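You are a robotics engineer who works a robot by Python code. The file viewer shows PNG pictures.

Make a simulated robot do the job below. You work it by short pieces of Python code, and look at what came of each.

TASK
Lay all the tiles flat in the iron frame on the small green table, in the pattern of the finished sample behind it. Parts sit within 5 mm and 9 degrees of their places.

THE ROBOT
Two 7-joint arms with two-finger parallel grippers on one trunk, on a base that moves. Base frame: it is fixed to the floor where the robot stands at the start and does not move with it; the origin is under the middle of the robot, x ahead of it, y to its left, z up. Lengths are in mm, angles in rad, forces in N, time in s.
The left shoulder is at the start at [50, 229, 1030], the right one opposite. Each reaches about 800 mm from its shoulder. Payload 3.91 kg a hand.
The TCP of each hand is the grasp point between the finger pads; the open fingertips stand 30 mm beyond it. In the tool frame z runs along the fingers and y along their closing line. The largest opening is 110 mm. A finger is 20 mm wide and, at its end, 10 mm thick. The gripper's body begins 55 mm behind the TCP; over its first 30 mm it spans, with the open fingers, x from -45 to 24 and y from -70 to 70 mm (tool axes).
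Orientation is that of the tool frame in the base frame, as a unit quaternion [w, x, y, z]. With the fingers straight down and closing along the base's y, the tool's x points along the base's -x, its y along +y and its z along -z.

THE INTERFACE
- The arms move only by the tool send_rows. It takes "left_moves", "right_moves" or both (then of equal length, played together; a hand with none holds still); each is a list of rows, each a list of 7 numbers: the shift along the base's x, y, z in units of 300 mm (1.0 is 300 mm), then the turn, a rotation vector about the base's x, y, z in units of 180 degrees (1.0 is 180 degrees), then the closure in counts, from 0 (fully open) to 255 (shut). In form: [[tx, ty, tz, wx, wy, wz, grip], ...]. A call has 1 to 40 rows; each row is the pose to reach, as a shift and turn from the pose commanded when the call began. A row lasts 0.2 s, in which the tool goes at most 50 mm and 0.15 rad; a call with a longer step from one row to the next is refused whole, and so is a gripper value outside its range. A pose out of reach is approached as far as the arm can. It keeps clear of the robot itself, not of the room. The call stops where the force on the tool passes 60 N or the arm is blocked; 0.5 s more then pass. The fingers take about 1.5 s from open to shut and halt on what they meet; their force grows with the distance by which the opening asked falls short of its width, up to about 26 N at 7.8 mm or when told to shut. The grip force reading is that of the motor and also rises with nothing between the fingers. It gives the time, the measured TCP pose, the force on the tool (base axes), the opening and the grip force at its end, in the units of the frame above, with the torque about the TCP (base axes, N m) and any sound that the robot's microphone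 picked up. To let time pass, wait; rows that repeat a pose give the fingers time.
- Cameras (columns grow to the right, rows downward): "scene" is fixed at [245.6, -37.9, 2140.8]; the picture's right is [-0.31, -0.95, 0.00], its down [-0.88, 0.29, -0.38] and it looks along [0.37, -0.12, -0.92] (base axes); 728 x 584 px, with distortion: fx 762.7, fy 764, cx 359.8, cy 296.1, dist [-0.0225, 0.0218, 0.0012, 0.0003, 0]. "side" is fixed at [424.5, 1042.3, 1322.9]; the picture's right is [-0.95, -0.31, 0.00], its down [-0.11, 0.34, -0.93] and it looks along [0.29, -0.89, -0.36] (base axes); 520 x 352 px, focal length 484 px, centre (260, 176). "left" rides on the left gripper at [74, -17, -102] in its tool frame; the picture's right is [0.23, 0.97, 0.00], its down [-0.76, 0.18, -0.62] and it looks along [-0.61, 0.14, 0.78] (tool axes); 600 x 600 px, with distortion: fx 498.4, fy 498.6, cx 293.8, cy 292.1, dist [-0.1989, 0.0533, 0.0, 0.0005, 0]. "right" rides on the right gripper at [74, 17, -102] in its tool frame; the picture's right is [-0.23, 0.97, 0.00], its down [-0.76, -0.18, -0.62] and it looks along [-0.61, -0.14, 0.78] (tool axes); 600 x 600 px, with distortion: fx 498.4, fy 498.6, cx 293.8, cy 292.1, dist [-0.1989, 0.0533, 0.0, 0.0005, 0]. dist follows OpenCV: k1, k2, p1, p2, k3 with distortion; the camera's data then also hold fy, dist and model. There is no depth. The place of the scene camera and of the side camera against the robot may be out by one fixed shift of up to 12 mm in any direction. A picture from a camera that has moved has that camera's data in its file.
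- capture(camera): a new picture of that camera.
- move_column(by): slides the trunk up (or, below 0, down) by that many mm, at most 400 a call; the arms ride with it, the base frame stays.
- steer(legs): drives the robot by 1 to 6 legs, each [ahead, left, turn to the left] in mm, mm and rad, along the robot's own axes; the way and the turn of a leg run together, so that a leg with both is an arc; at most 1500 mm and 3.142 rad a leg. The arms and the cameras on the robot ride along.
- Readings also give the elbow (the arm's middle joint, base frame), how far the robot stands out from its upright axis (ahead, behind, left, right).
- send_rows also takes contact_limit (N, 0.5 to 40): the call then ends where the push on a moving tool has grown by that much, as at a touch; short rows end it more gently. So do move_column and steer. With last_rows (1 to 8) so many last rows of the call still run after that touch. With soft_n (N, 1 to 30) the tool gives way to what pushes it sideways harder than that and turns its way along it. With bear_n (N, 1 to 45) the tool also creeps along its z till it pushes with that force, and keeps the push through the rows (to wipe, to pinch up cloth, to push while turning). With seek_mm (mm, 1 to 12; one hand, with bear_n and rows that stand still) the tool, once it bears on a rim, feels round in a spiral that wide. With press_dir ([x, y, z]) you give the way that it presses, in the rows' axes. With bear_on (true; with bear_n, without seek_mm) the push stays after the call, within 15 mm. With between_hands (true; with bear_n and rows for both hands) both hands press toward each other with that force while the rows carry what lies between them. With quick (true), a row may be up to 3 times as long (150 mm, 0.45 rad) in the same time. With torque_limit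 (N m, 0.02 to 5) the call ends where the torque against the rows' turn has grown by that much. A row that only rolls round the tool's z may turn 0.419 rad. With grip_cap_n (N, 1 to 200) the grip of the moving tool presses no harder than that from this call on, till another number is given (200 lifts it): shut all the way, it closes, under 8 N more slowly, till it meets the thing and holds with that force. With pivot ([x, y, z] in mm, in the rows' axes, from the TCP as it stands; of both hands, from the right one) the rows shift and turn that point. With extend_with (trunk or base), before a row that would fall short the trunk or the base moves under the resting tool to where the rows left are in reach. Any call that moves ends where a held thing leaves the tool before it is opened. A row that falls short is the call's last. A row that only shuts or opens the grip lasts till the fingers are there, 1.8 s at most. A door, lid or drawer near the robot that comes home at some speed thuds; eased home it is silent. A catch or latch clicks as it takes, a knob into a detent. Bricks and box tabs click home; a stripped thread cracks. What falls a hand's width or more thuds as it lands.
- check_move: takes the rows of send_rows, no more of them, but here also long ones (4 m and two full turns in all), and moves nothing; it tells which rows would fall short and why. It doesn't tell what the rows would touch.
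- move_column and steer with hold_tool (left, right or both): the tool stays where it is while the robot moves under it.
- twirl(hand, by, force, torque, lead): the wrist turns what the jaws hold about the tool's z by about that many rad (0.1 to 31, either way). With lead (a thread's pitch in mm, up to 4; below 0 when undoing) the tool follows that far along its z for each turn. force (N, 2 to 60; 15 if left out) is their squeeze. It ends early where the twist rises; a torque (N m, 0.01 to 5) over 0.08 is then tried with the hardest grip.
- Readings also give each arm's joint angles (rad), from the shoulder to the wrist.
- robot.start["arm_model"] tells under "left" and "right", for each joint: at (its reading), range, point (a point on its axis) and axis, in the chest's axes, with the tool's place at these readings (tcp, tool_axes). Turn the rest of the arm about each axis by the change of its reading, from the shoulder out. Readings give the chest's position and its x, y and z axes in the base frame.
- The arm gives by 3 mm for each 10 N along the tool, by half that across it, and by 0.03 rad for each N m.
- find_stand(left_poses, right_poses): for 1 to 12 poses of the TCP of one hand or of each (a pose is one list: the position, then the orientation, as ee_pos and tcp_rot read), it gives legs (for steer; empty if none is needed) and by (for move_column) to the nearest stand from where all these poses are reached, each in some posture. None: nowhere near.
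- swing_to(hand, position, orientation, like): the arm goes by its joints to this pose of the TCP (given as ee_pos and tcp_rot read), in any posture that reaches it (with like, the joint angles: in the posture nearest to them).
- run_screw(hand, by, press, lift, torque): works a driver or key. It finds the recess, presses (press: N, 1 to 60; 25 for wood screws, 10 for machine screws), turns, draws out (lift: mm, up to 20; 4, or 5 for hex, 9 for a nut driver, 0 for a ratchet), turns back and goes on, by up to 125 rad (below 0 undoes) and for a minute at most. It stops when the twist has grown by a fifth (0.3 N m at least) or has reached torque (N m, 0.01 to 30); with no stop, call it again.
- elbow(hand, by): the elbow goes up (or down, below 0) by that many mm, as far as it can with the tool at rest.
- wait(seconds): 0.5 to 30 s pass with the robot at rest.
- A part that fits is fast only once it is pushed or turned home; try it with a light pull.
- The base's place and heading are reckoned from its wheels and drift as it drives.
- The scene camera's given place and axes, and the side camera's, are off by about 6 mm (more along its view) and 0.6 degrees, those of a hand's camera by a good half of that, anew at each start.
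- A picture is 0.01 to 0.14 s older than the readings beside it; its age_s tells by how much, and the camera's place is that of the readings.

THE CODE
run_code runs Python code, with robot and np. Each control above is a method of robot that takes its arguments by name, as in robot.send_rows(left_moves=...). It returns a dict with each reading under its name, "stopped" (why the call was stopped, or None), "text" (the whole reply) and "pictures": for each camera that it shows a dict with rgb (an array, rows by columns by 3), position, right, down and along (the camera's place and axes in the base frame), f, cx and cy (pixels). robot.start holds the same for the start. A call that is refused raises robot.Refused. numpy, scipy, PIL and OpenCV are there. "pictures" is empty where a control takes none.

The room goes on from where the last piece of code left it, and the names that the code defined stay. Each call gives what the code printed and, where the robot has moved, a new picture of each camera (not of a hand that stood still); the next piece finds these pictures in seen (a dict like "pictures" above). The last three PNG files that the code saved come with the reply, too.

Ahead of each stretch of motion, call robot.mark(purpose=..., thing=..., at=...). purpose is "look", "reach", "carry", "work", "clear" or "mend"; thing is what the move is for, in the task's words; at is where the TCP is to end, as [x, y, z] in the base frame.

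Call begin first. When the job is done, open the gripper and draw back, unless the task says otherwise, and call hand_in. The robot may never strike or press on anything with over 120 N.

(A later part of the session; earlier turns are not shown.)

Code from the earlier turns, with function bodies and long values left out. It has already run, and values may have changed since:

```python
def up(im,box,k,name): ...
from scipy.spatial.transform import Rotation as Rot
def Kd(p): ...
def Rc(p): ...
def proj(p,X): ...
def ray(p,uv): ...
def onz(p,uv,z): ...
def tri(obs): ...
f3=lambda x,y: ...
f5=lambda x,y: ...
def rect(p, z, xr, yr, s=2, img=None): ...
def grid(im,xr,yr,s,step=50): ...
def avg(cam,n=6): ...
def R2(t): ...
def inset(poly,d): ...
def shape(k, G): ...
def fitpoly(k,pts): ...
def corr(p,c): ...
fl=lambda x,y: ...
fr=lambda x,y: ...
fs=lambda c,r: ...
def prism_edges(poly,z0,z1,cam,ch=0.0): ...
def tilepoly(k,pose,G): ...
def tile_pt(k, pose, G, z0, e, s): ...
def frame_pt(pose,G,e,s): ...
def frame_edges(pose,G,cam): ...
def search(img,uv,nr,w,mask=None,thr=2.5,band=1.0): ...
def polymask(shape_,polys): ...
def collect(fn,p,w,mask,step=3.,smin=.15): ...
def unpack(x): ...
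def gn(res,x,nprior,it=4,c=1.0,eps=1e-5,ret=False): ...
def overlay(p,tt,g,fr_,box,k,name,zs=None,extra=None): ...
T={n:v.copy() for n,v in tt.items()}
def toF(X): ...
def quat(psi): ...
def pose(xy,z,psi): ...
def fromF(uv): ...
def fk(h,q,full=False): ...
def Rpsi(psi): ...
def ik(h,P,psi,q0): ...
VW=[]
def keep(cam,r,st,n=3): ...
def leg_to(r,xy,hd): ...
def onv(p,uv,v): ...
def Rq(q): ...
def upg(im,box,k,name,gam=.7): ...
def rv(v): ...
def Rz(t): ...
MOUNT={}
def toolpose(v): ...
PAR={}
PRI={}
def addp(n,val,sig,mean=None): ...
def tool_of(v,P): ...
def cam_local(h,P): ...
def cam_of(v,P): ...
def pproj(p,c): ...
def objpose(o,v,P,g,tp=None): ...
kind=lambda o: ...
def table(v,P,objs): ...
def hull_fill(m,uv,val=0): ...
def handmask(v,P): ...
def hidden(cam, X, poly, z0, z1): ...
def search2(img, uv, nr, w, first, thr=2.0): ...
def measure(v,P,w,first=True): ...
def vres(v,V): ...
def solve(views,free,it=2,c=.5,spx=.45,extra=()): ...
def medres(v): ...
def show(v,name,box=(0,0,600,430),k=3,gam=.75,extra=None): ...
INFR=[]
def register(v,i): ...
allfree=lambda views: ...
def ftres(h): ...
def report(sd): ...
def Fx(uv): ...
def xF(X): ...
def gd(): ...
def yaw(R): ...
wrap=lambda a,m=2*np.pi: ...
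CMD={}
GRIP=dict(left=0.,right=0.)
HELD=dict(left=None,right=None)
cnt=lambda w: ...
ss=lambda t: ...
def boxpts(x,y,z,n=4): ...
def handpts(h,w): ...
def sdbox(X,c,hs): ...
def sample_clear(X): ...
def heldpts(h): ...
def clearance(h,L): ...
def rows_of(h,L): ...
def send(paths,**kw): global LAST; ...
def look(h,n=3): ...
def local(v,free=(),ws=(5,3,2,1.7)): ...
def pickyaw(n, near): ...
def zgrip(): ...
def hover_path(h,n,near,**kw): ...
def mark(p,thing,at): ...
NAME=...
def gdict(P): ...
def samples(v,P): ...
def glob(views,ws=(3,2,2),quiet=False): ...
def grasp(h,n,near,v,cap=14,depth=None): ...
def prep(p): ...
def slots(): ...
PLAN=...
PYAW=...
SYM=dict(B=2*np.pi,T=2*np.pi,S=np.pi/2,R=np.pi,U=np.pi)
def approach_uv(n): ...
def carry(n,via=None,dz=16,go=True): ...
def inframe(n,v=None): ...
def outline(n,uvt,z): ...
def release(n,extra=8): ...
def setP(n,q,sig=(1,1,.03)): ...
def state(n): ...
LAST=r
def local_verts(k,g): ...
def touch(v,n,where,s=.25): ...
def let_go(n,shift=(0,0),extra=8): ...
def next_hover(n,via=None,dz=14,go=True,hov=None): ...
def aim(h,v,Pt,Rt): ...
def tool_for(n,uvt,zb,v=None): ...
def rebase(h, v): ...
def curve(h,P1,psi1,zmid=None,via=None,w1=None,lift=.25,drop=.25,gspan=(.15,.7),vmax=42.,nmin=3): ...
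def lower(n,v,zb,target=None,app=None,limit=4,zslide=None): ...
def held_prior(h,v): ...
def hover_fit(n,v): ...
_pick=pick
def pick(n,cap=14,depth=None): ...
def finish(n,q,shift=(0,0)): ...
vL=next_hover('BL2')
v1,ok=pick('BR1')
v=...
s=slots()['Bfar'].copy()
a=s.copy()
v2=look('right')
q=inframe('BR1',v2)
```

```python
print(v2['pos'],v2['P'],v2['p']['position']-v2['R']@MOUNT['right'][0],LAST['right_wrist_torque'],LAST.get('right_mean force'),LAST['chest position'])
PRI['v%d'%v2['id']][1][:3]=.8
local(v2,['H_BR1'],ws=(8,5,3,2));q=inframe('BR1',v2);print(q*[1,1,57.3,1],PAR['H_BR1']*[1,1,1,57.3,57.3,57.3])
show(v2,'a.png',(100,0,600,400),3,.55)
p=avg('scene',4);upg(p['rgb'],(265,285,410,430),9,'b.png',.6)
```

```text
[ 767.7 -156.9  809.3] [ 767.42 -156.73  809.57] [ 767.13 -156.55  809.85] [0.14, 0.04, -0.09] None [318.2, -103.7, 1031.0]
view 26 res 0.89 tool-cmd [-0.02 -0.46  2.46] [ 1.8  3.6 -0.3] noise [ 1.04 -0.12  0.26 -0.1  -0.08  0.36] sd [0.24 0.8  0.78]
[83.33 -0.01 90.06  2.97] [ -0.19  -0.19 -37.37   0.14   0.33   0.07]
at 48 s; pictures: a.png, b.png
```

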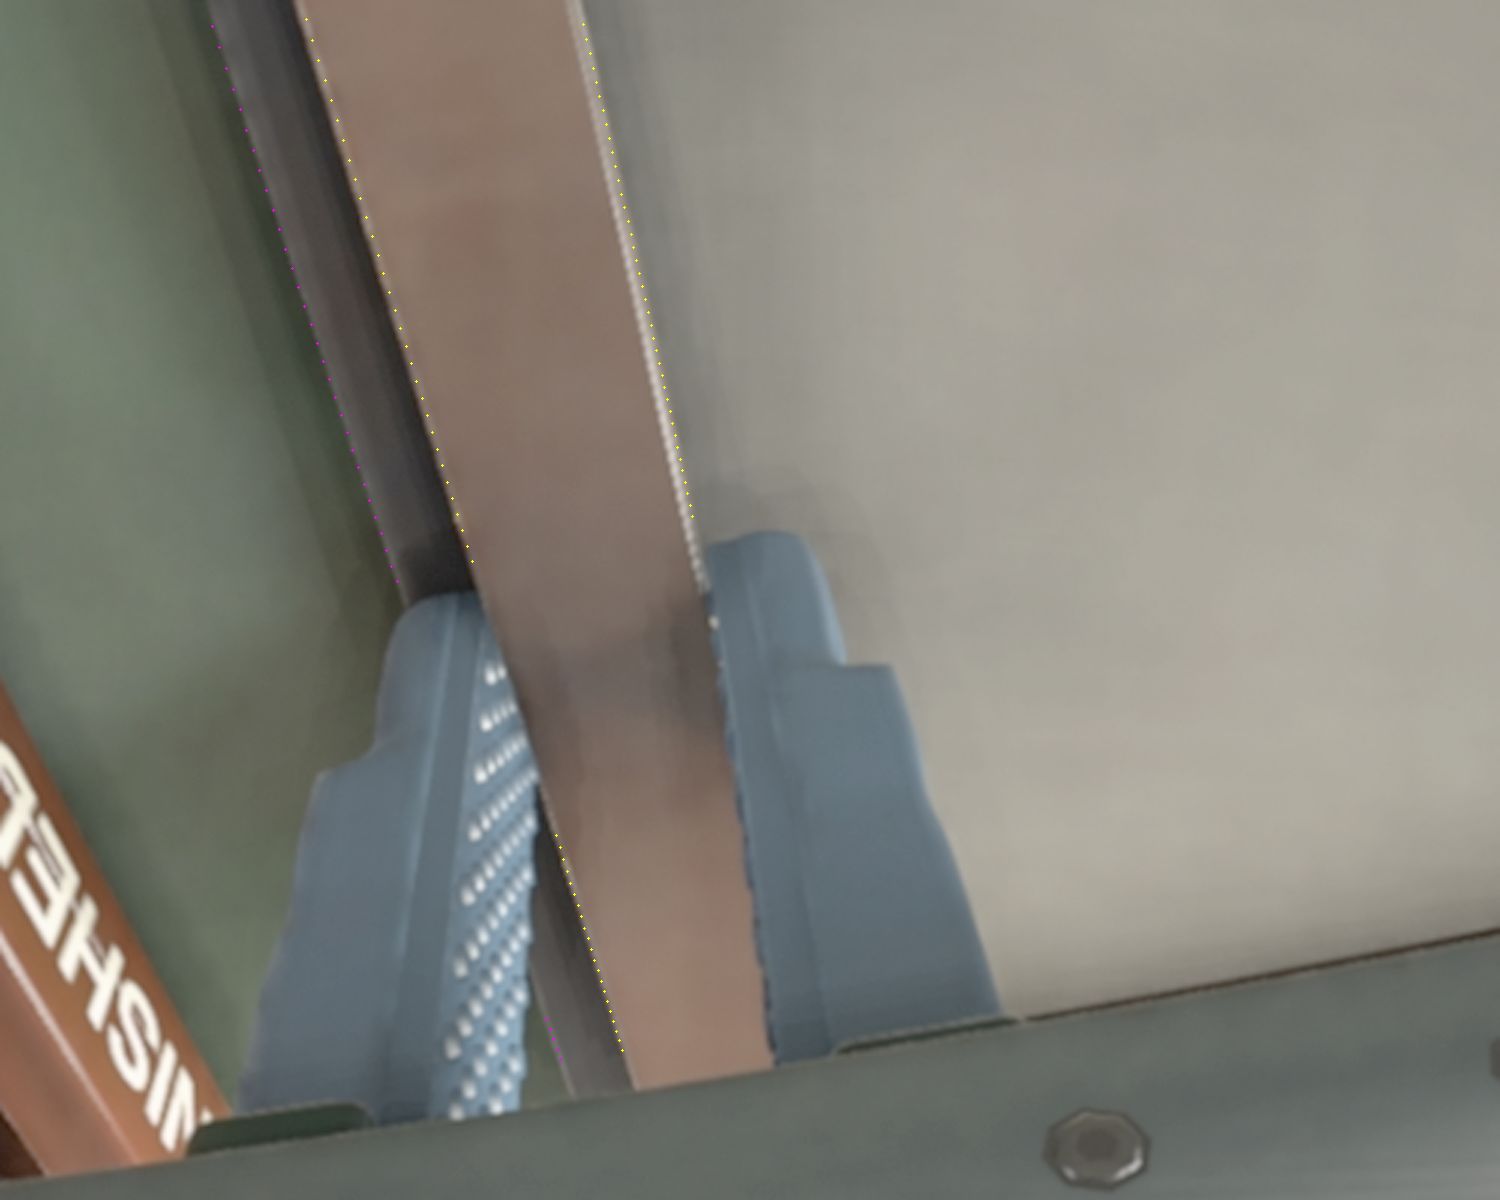

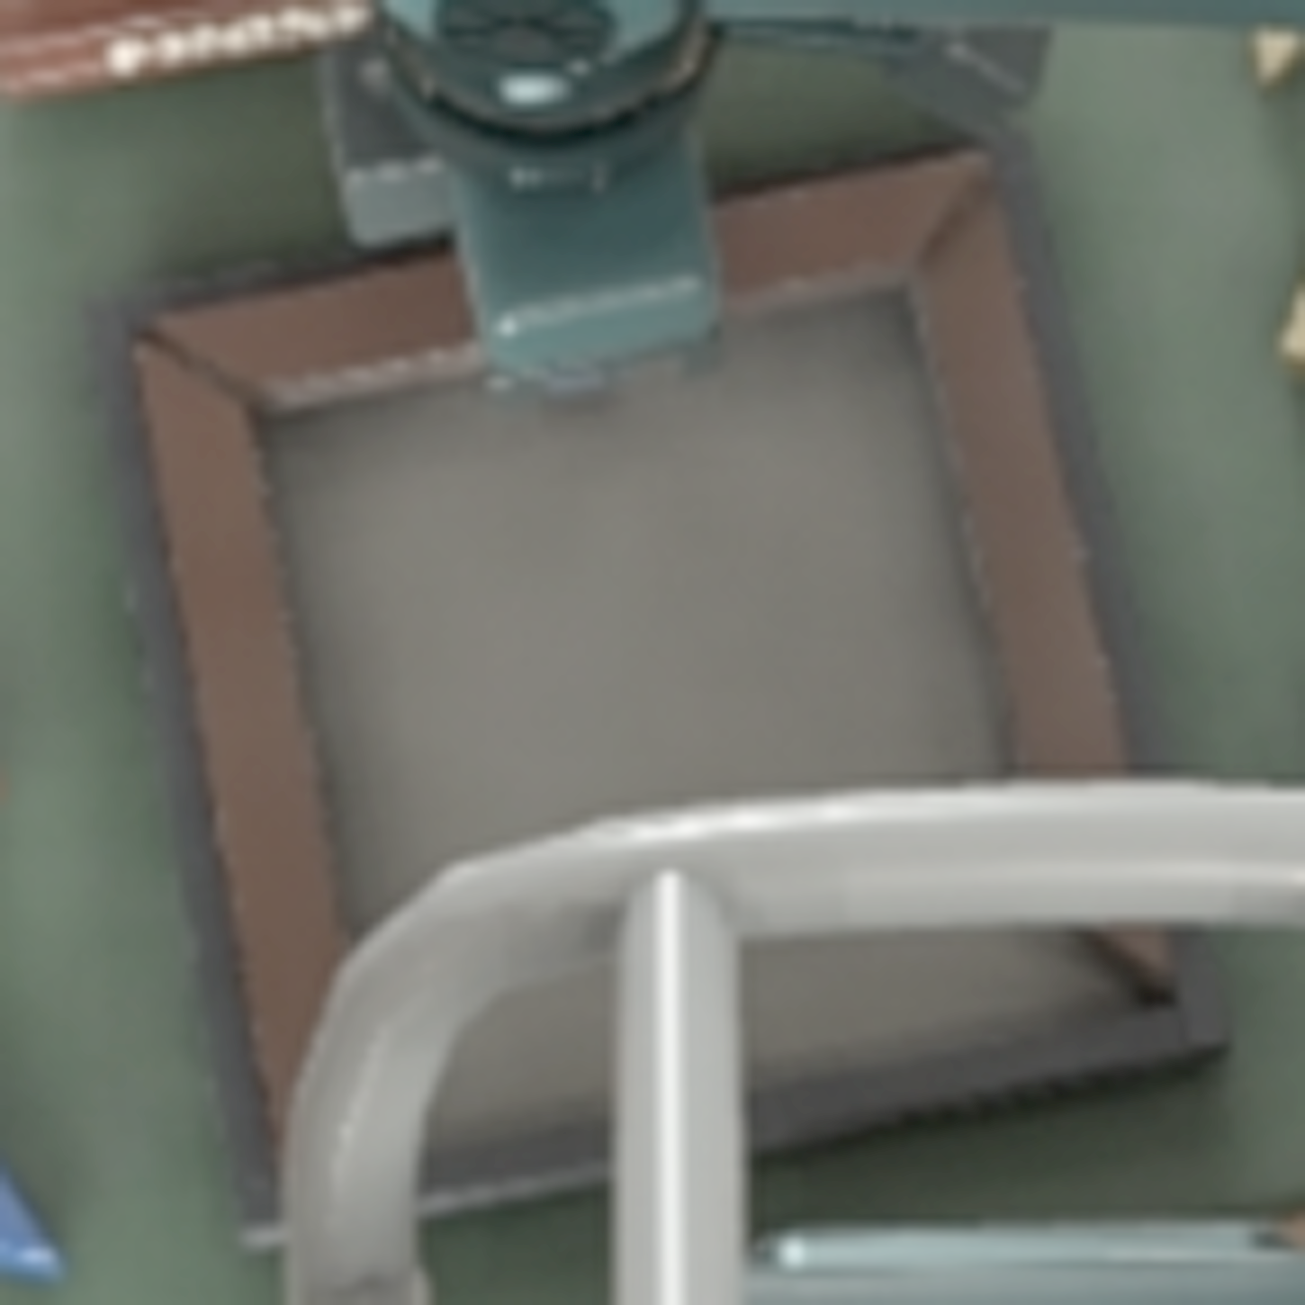

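```python
q[0]=83.3
va=finish('BR1',q,shift=(-.5,0));show(va,'a.png',k=2,gam=.6)
vR=next_hover('SR1',via=(60,-220));rebase('right',vR)
p=avg('scene',4);upg(p['rgb'],(265,285,410,430),9,'b.png',.6)
```

```text
right rows 3 t 48.5 pos [767.3, -157.5, 807.6] err [ 0.73 -0.87 -1.88] [-0. -0.  5.] w 28.8 gf 0.1 F [-0.7, 0.2, 0.0] stop None
view 27 res 0.23 tool-cmd [ 1.2  -1.24 -0.46] [ 1.2 -1.4  6.5] noise [ 0.81 -0.09  0.36 -0.13 -0.12  0.57] sd [0.16 0.5  0.41]
BR1 [83.4 -0. ] off [ 0. -0.] -0.3 deg
clear (44, 237) 26
right rows 26 t 54.0 pos [796.1, -477.0, 825.5] err [-0.26  1.25 -1.33] [ 2. -0. -4.] w 57.5 gf 0.1 F [0.7, -1.0, -0.3] stop None
view 28 res 0.22 tool-cmd [-0.08  1.33 -1.4 ] [ 2.3 -0.5 -2.6] noise [-0.15  0.52  0.4   0.12  0.05  0.44] sd [0.12 0.1  0.18]
at 54 s; pictures: scene, right, side, a.png, b.png
```

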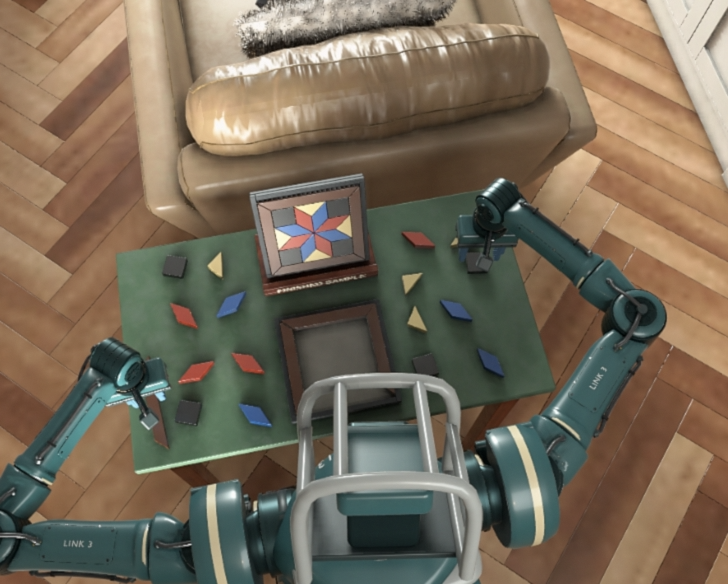

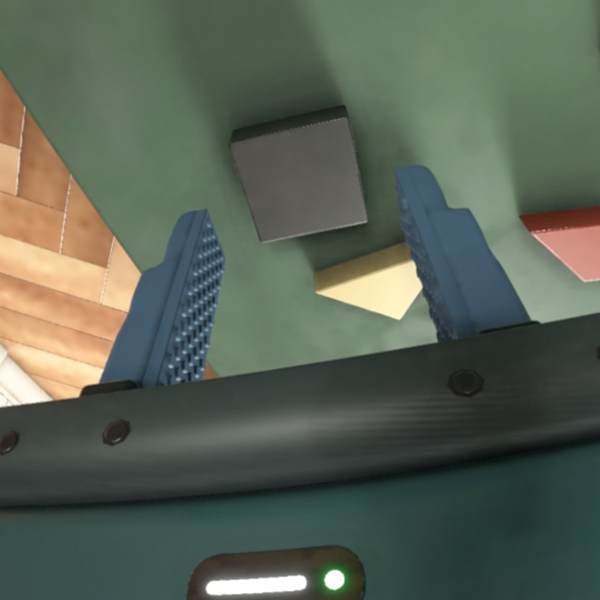

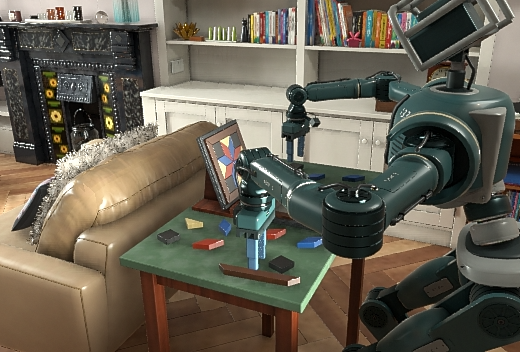

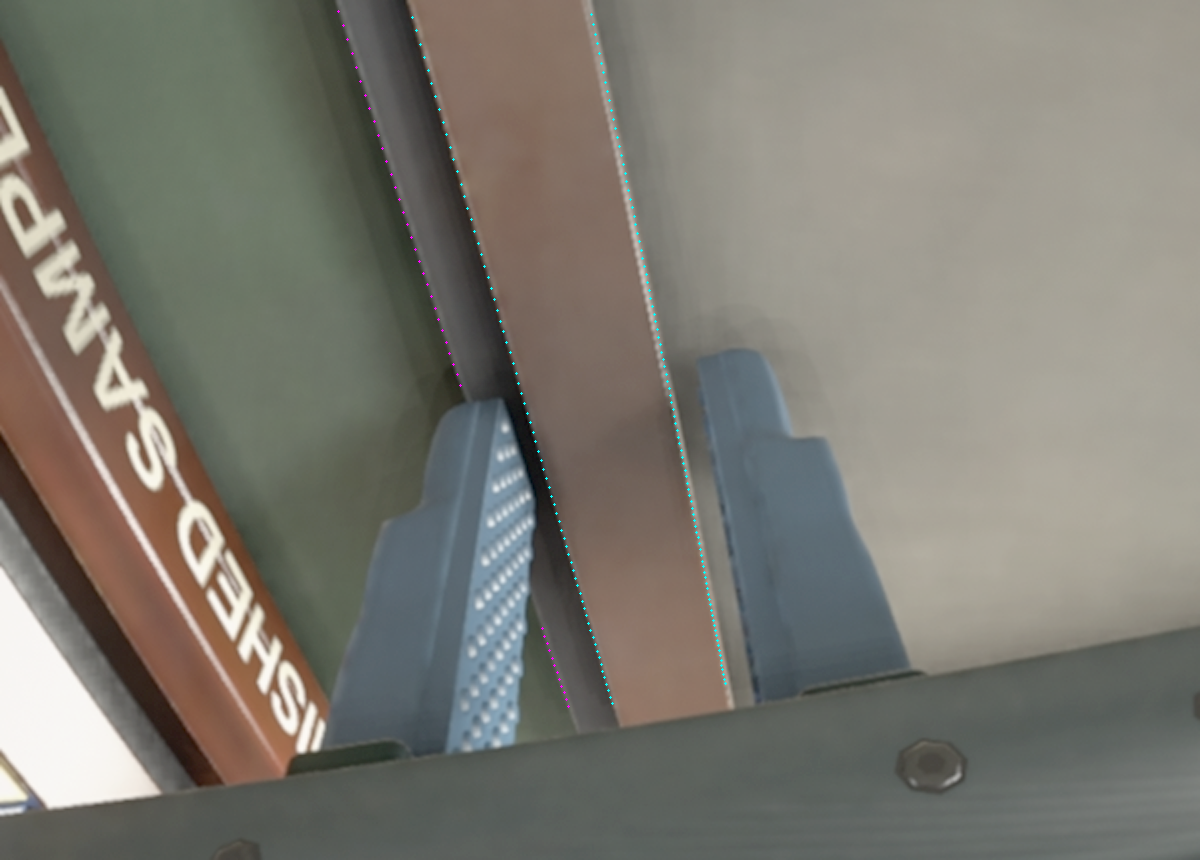

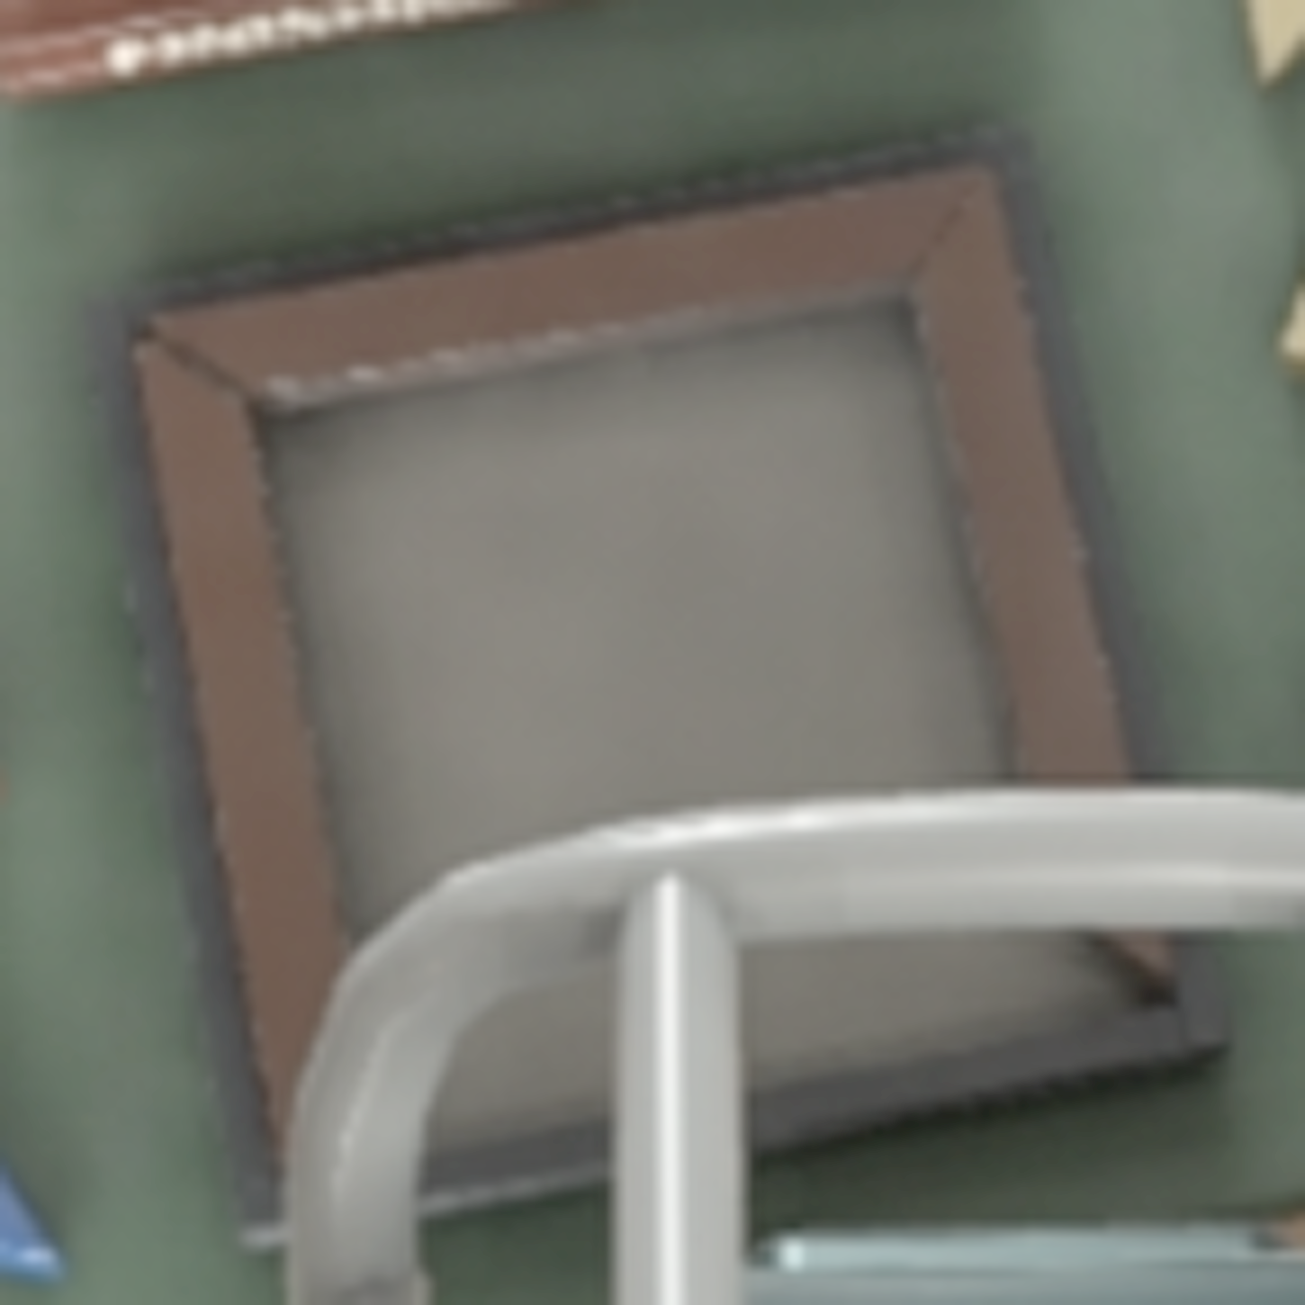

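```python
v1,ok=pick('BL2');show(v1,'a.png',k=2)
if ok:
    v=carry('BL2')
    if v: hover_fit('BL2',v);show(v,'b.png')
```

```text
view 29 res 0.22 tool-cmd [ 0.16 -0.23  0.1 ] [ 3.6 -0.6 -1.3] noise [-0.41 -0.28  0.27 -0.26  0.03 -0.14] sd [0.09 0.08 0.12]
view 29 res 0.24 tool-cmd [ 0.15 -0.23  0.13] [ 3.7 -0.5 -1.3] noise [-0.42 -0.28  0.3  -0.25  0.2  -0.09] sd [0.1  0.09 0.17]
left rows 6 t 56.1 pos [710.3, 204.3, 795.0] err [ 0.81  1.17 -1.83] [ 6. -0.  0.] w 20.8 gf 12.9 F [0.6, 0.4, -0.3] stop None
view 30 res 0.16 tool-cmd [-0.06  0.22 -0.86] [ 5.4 -0.1  1.4] noise [-0.66 -0.44  0.31 -0.17  0.42  0.07] sd [0.08 0.06 0.14]
held BL2 [  0.07   0.13 -38.01  -0.07   0.06  -0.09] prior [  0.07   0.   -38.13] res 0.15
clear (137, 227) 26
left rows 26 t 61.4 pos [604.6, -139.0, 827.1] err [ 0.59 -0.51  0.6 ] [ 1.  1. -6.] w 20.7 gf 12.7 F [-1.2, -0.3, -0.6] stop None
view 31 res 0.29 tool-cmd [ 1.86 -0.05  0.62] [ 1.1  2.3 -4.7] noise [ 1.62  0.82  0.43 -0.15 -0.39  1.51] sd [0.08 0.1  0.19]
held [  0.07  -0.09 -38.02  -0.01   0.     0.06] at [-80.51   0.2  -90.12  19.6 ] want [-82.05   0.   270.02]
at 61 s; pictures: scene, left, side, a.png, b.png
```

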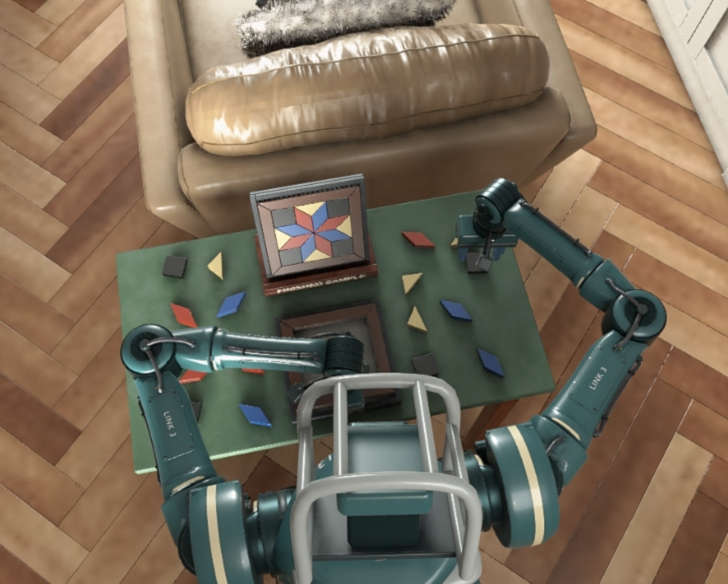

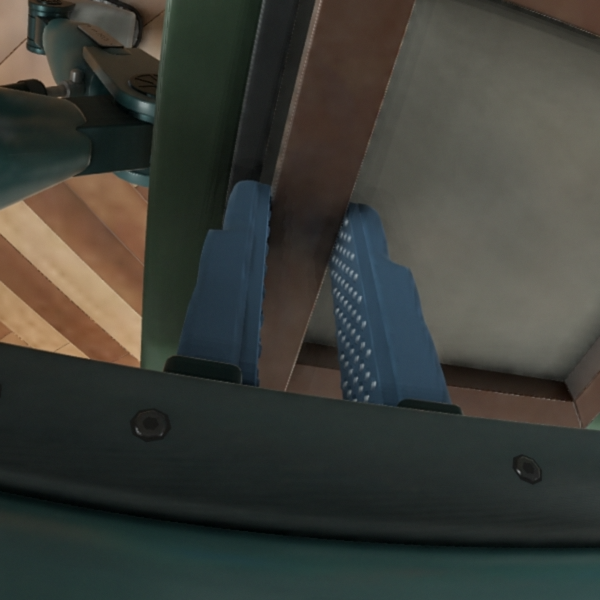

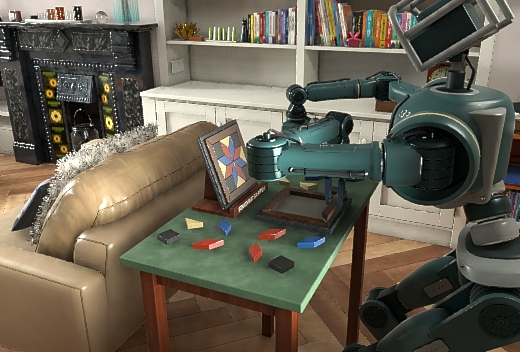

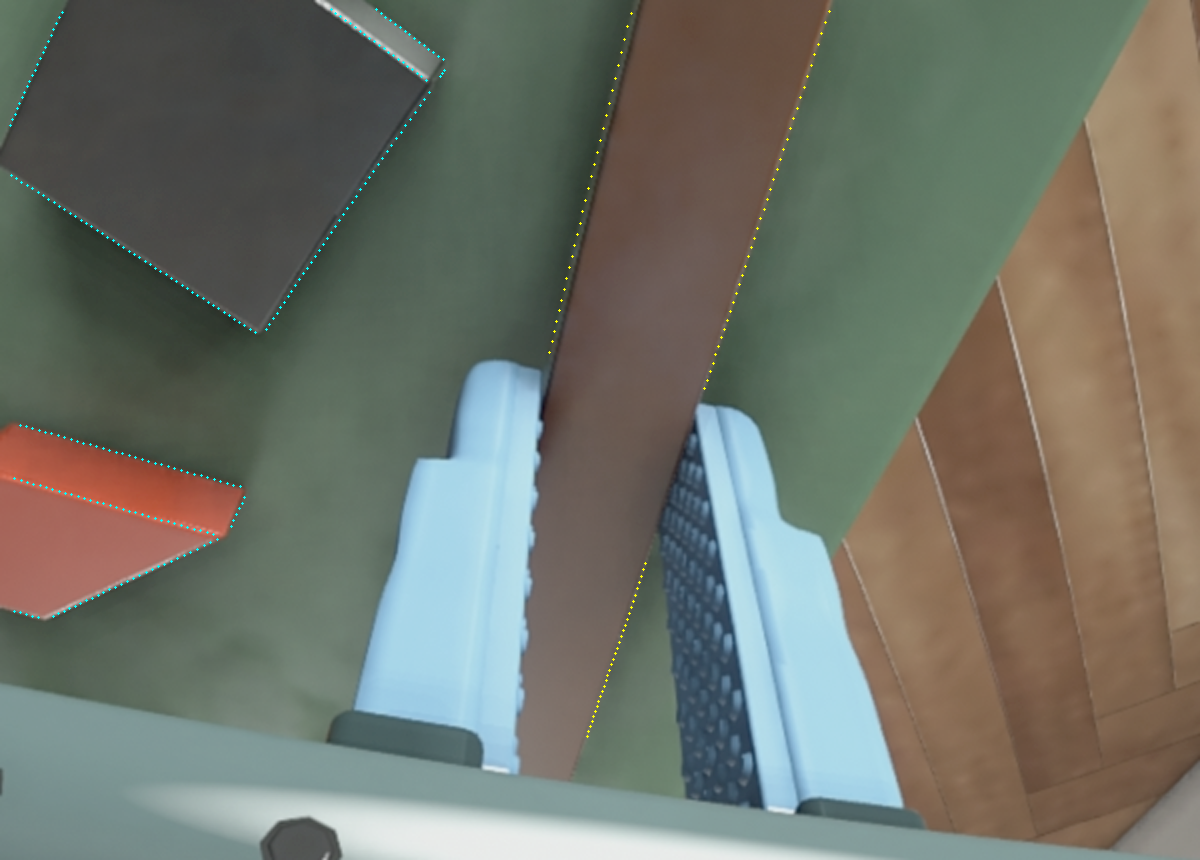

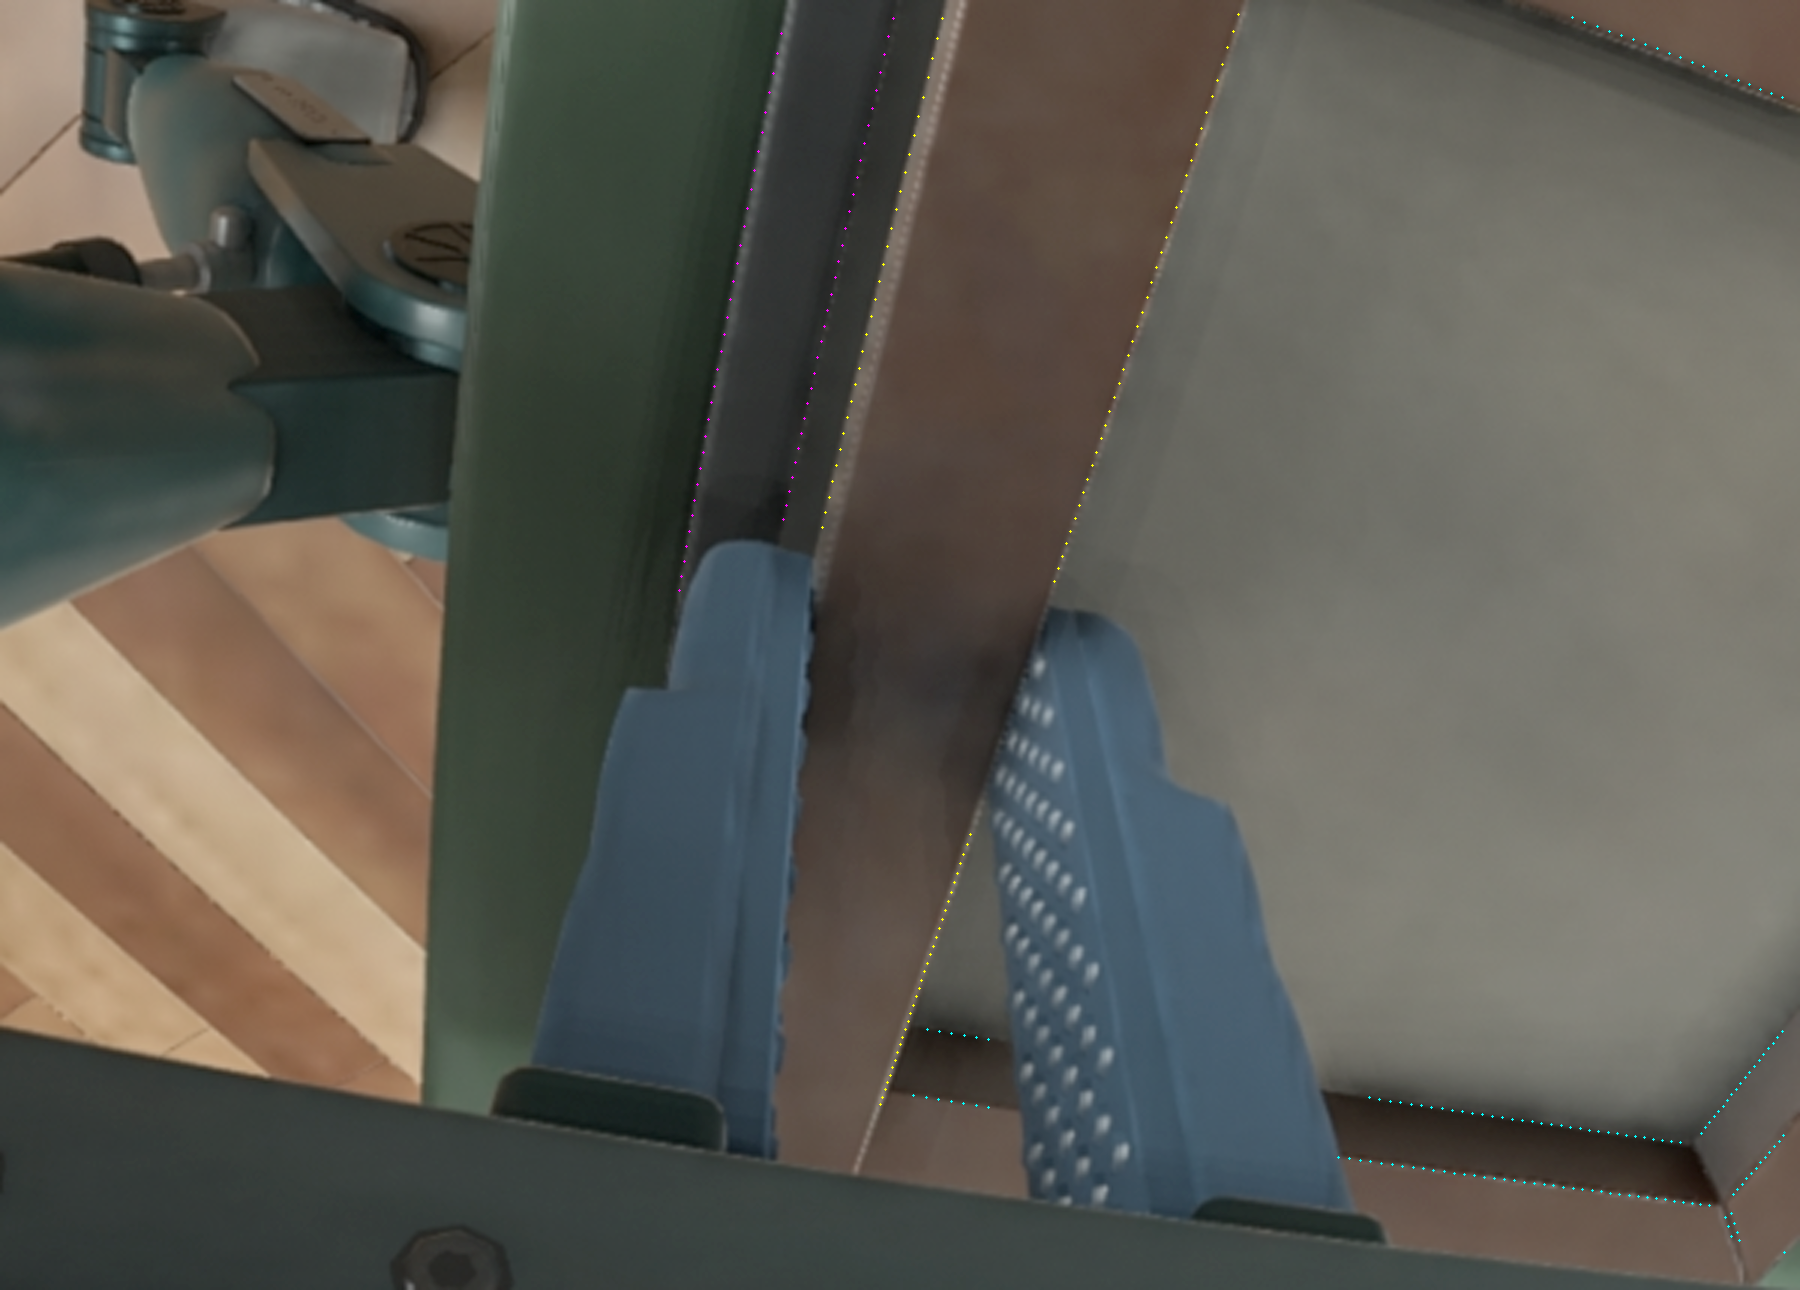

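```python
for n in T: PRI['T_'+n][1][:]=[30,30,.3]
for n in INFR: PRI['P_'+n]=(np.r_[Fx(inframe(n)[:2]),PAR['P_'+n][2]],np.array([1.,1.,.015]))
VW[26]['sc']=3
sd=glob(VW,ws=(3,2,2));print([state(n) for n in INFR]);hover_fit('BL2',v)
for v_ in VW[9:]: print(v_['id'],v_['cam'],PAR['v%d'%v_['id']]*[1,1,1,1e3,1e3,1e3])
```

```text
[0.21, 0.15, 0.19, 0.22, 0.13, 0.28, 0.19, 0.28, 0.22, 0.41, 0.24, 0.26, 0.35, 0.38, 0.34, 0.26, 0.21, 0.24, 0.27, 0.22, 0.27, 0.37, 0.19, 0.24, 0.29, 0.3, 0.62, 0.18, 0.17, 0.19, 0.19, 0.27]
{'sq': 41.19, 'rh': 28.92, 'tr': 28.73, 'bl': 185.16, 'bw': 20.8, 't': 14.0, 'zt': 757.93, 'fo': 208.6, 'fi': 188.22, 'fh': 17.54, 'ff': 11.63} [0.02 0.02 0.04 0.18 0.02 0.03 0.21 0.18 0.2  0.23 0.21]
F [ 685.25 -147.72   -6.43] [0.19 0.14 0.  ]
st0 [-2.47  0.41  0.07] [0.47 0.74 0.  ]
st1 [-0.14 -0.41  0.03] [0.43 0.56 0.  ]
scene [ -1.03  -4.36 -14.05   0.25   0.5   -0.42] [3.56 3.75 0.85 0.14 0.13 0.04]
side [-0.02 -7.81 -2.29  0.06  0.05  0.49] [2.74 2.1  2.92 0.08 0.12 0.07]
left [-3.06 -1.86  3.73 -0.05  0.07  0.17] [0.16 0.2  0.22 0.05 0.05 0.04]
right [-2.45  1.67 -2.75  0.27 -0.16 -0.19] [0.17 0.22 0.25 0.05 0.05 0.04]
[array([ 1.5,  0.3,  1.6,  3.7,  0.5, -0.5, -0.7,  0.8]), array([-0. ,  0.1,  0.7,  1.3,  0.1, -0.5,  0.2, -0.1])]
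['BR2 [  0.5 -83.4] off [ 0.5 -0. ] 0.1 deg', 'BL1 [ 0.2 83.4] off [ 0.2 -0. ] 0.4 deg', 'BR1 [83.4 -0.5] off [ 0.  -0.5] -0.3 deg']
view 31 res 0.4 tool-cmd [1.45 0.29 0.6 ] [ 1.3  2.4 -7.6] noise [ 1.21  1.16  0.41 -0.03 -0.27 -1.39] sd [0.09 0.1  0.2 ]
held [  0.07  -0.11 -38.02  -0.02  -0.01   0.09] at [-80.55   0.5  -90.22  19.53] want [-82.06   0.   270.02]
9 right [-0.04 -0.42 -0.1  -0.39  0.3   0.17]
10 left [ 0.26  0.13 -0.12  0.24 -0.17 -0.66]
11 right [ 0.24 -0.59 -0.49  0.18 -0.49  0.14]
12 right [-0.03 -0.28  0.35 -0.39  0.16  0.27]
13 right [-1.12 -0.31  0.11 -0.59  0.12 -0.82]
14 right [ 0.51 -0.17 -0.05 -0.01  0.08  0.08]
15 right [ 0.26  0.54 -0.67  0.54  0.28  0.17]
16 right [-0.23 -0.26 -0.51 -0.14  0.23 -0.09]
17 left [ 0.23  0.19 -0.07  0.22  0.02 -0.38]
18 left [-0.62 -1.03  0.33 -0.29  0.12 -0.62]
19 left [-0.43 -0.06  0.37  0.16  0.22 -0.04]
20 left [ 0.21  0.62 -0.39 -0.27 -0.07 -0.13]
21 left [ 0.25  0.54 -0.44  0.25 -0.16 -0.25]
22 left [-0.26 -0.04  0.12 -0.01 -0.03  0.27]
23 right [-0.32 -0.28 -0.87 -0.29  0.29 -0.26]
24 right [ 0.38  0.83  0.06  0.14 -0.11 -0.05]
25 right [ 0.43  0.13  0.28  0.05 -0.06  0.19]
26 right [ 0.52 -0.06  0.13 -0.02 -0.05  0.06]
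27 right [ 0.44 -0.05  0.22 -0.06 -0.04  0.37]
28 right [-0.18  0.42  0.35  0.14  0.05  0.41]
29 left [-0.27 -0.1   0.13 -0.07  0.04 -0.09]
30 left [-0.52 -0.25  0.16  0.03  0.28  0.04]
31 left [ 1.21  1.16  0.41 -0.03 -0.27 -1.39]
at 61 s; pictures: none, as the robot has not moved
```

```python
def settle(n,v,a,z=None,limit=4):
    h=PLAN[n][0];g=gd();zf=g['zt']+g['ff'];z=g['t']+1.7 if z is None else z;z0=inframe(n,v)[3];L=[]
    for zz in((z0+z)/2,z,z):
        Pt,Rt=tool_for(n,a,zf+zz,v);P1,d=aim(h,v,Pt,Rt);L.append((P1,d,GRIP[h]))
    mark('carry',NAME[n[0]],Pt);send({h:L},contact_limit=limit);v=look(h);local(v,['H_'+n],ws=(4,3,2));rebase(h,v)
    q=inframe(n,v);print('settled',q*[1,1,57.3,1],'want',a*[1,1,57.3]);return v
def lower(n,v,zb,target=None,app=None,limit=4,zslide=None):
    h=PLAN[n][0];g=gd();zf=g['zt']+g['ff'];s=slots()[PLAN[n][1]] if target is None else target;a=approach_uv(n) if app is None else app
    z0=inframe(n,v)[3];zs=zslide if zslide is not None else (3.5 if n[0]=='B' else 11);L=[]
    zz=([(z0+g['t']+1.5)/2,g['t']+1.5] if z0>g['t']+3 else [z0-.7])+[g['t']-1]+([9.5,6.5,zs] if n[0]=='B' else [zs])+[zs*.55+zb*.45,zs*.2+zb*.8,zb,zb]
    for z in zz:
        f=np.clip((zs-z)/(zs-zb),0,1);Pt,Rt=tool_for(n,a+(s-a)*f,zf+z,v);P1,d=aim(h,v,Pt,Rt);L.append((P1,d,GRIP[h]))
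    mark('carry',NAME[n[0]],Pt);return send({h:L},contact_limit=limit)
def down_look(n):
    h=PLAN[n][0];v=look(h);local(v,['H_'+n],ws=(6,4,3,2));q=inframe(n,v);print('down',q*[1,1,57.3,1],'torque',LAST[h+'_wrist_torque']);return v,q
s=slots()['Bnear'].copy();s[0]+=.1;a=s.copy();a[0]+=.5
v=settle('BL2',v,a);q=inframe('BL2',v)
if np.abs(q[:2]-a[:2]).max()<.8:
    r=lower('BL2',v,.4,target=s,app=a);v2,q=down_look('BL2');show(v2,'a.png',k=2,gam=.6)
else: show(v,'a.png')
```

```text
left rows 3 t 62.3 pos [601.8, -138.9, 822.7] err [-1.41 -0.46 -0.57] [1. 1. 6.] w 20.7 gf 12.5 F [0.7, 0.7, -1.0] stop None
view 32 res 0.26 tool-cmd [-1.21  0.1   0.11] [1.2 1.9 7.5] noise [ 0.53  0.68  0.69 -0.16 -0.44  0.7 ] sd [0.25 0.09 0.21]
settled [-83.95  -0.03 -89.57  15.8 ] want [-82.76   0.   270.02]
at 62 s; pictures: scene, left, side, a.png
```

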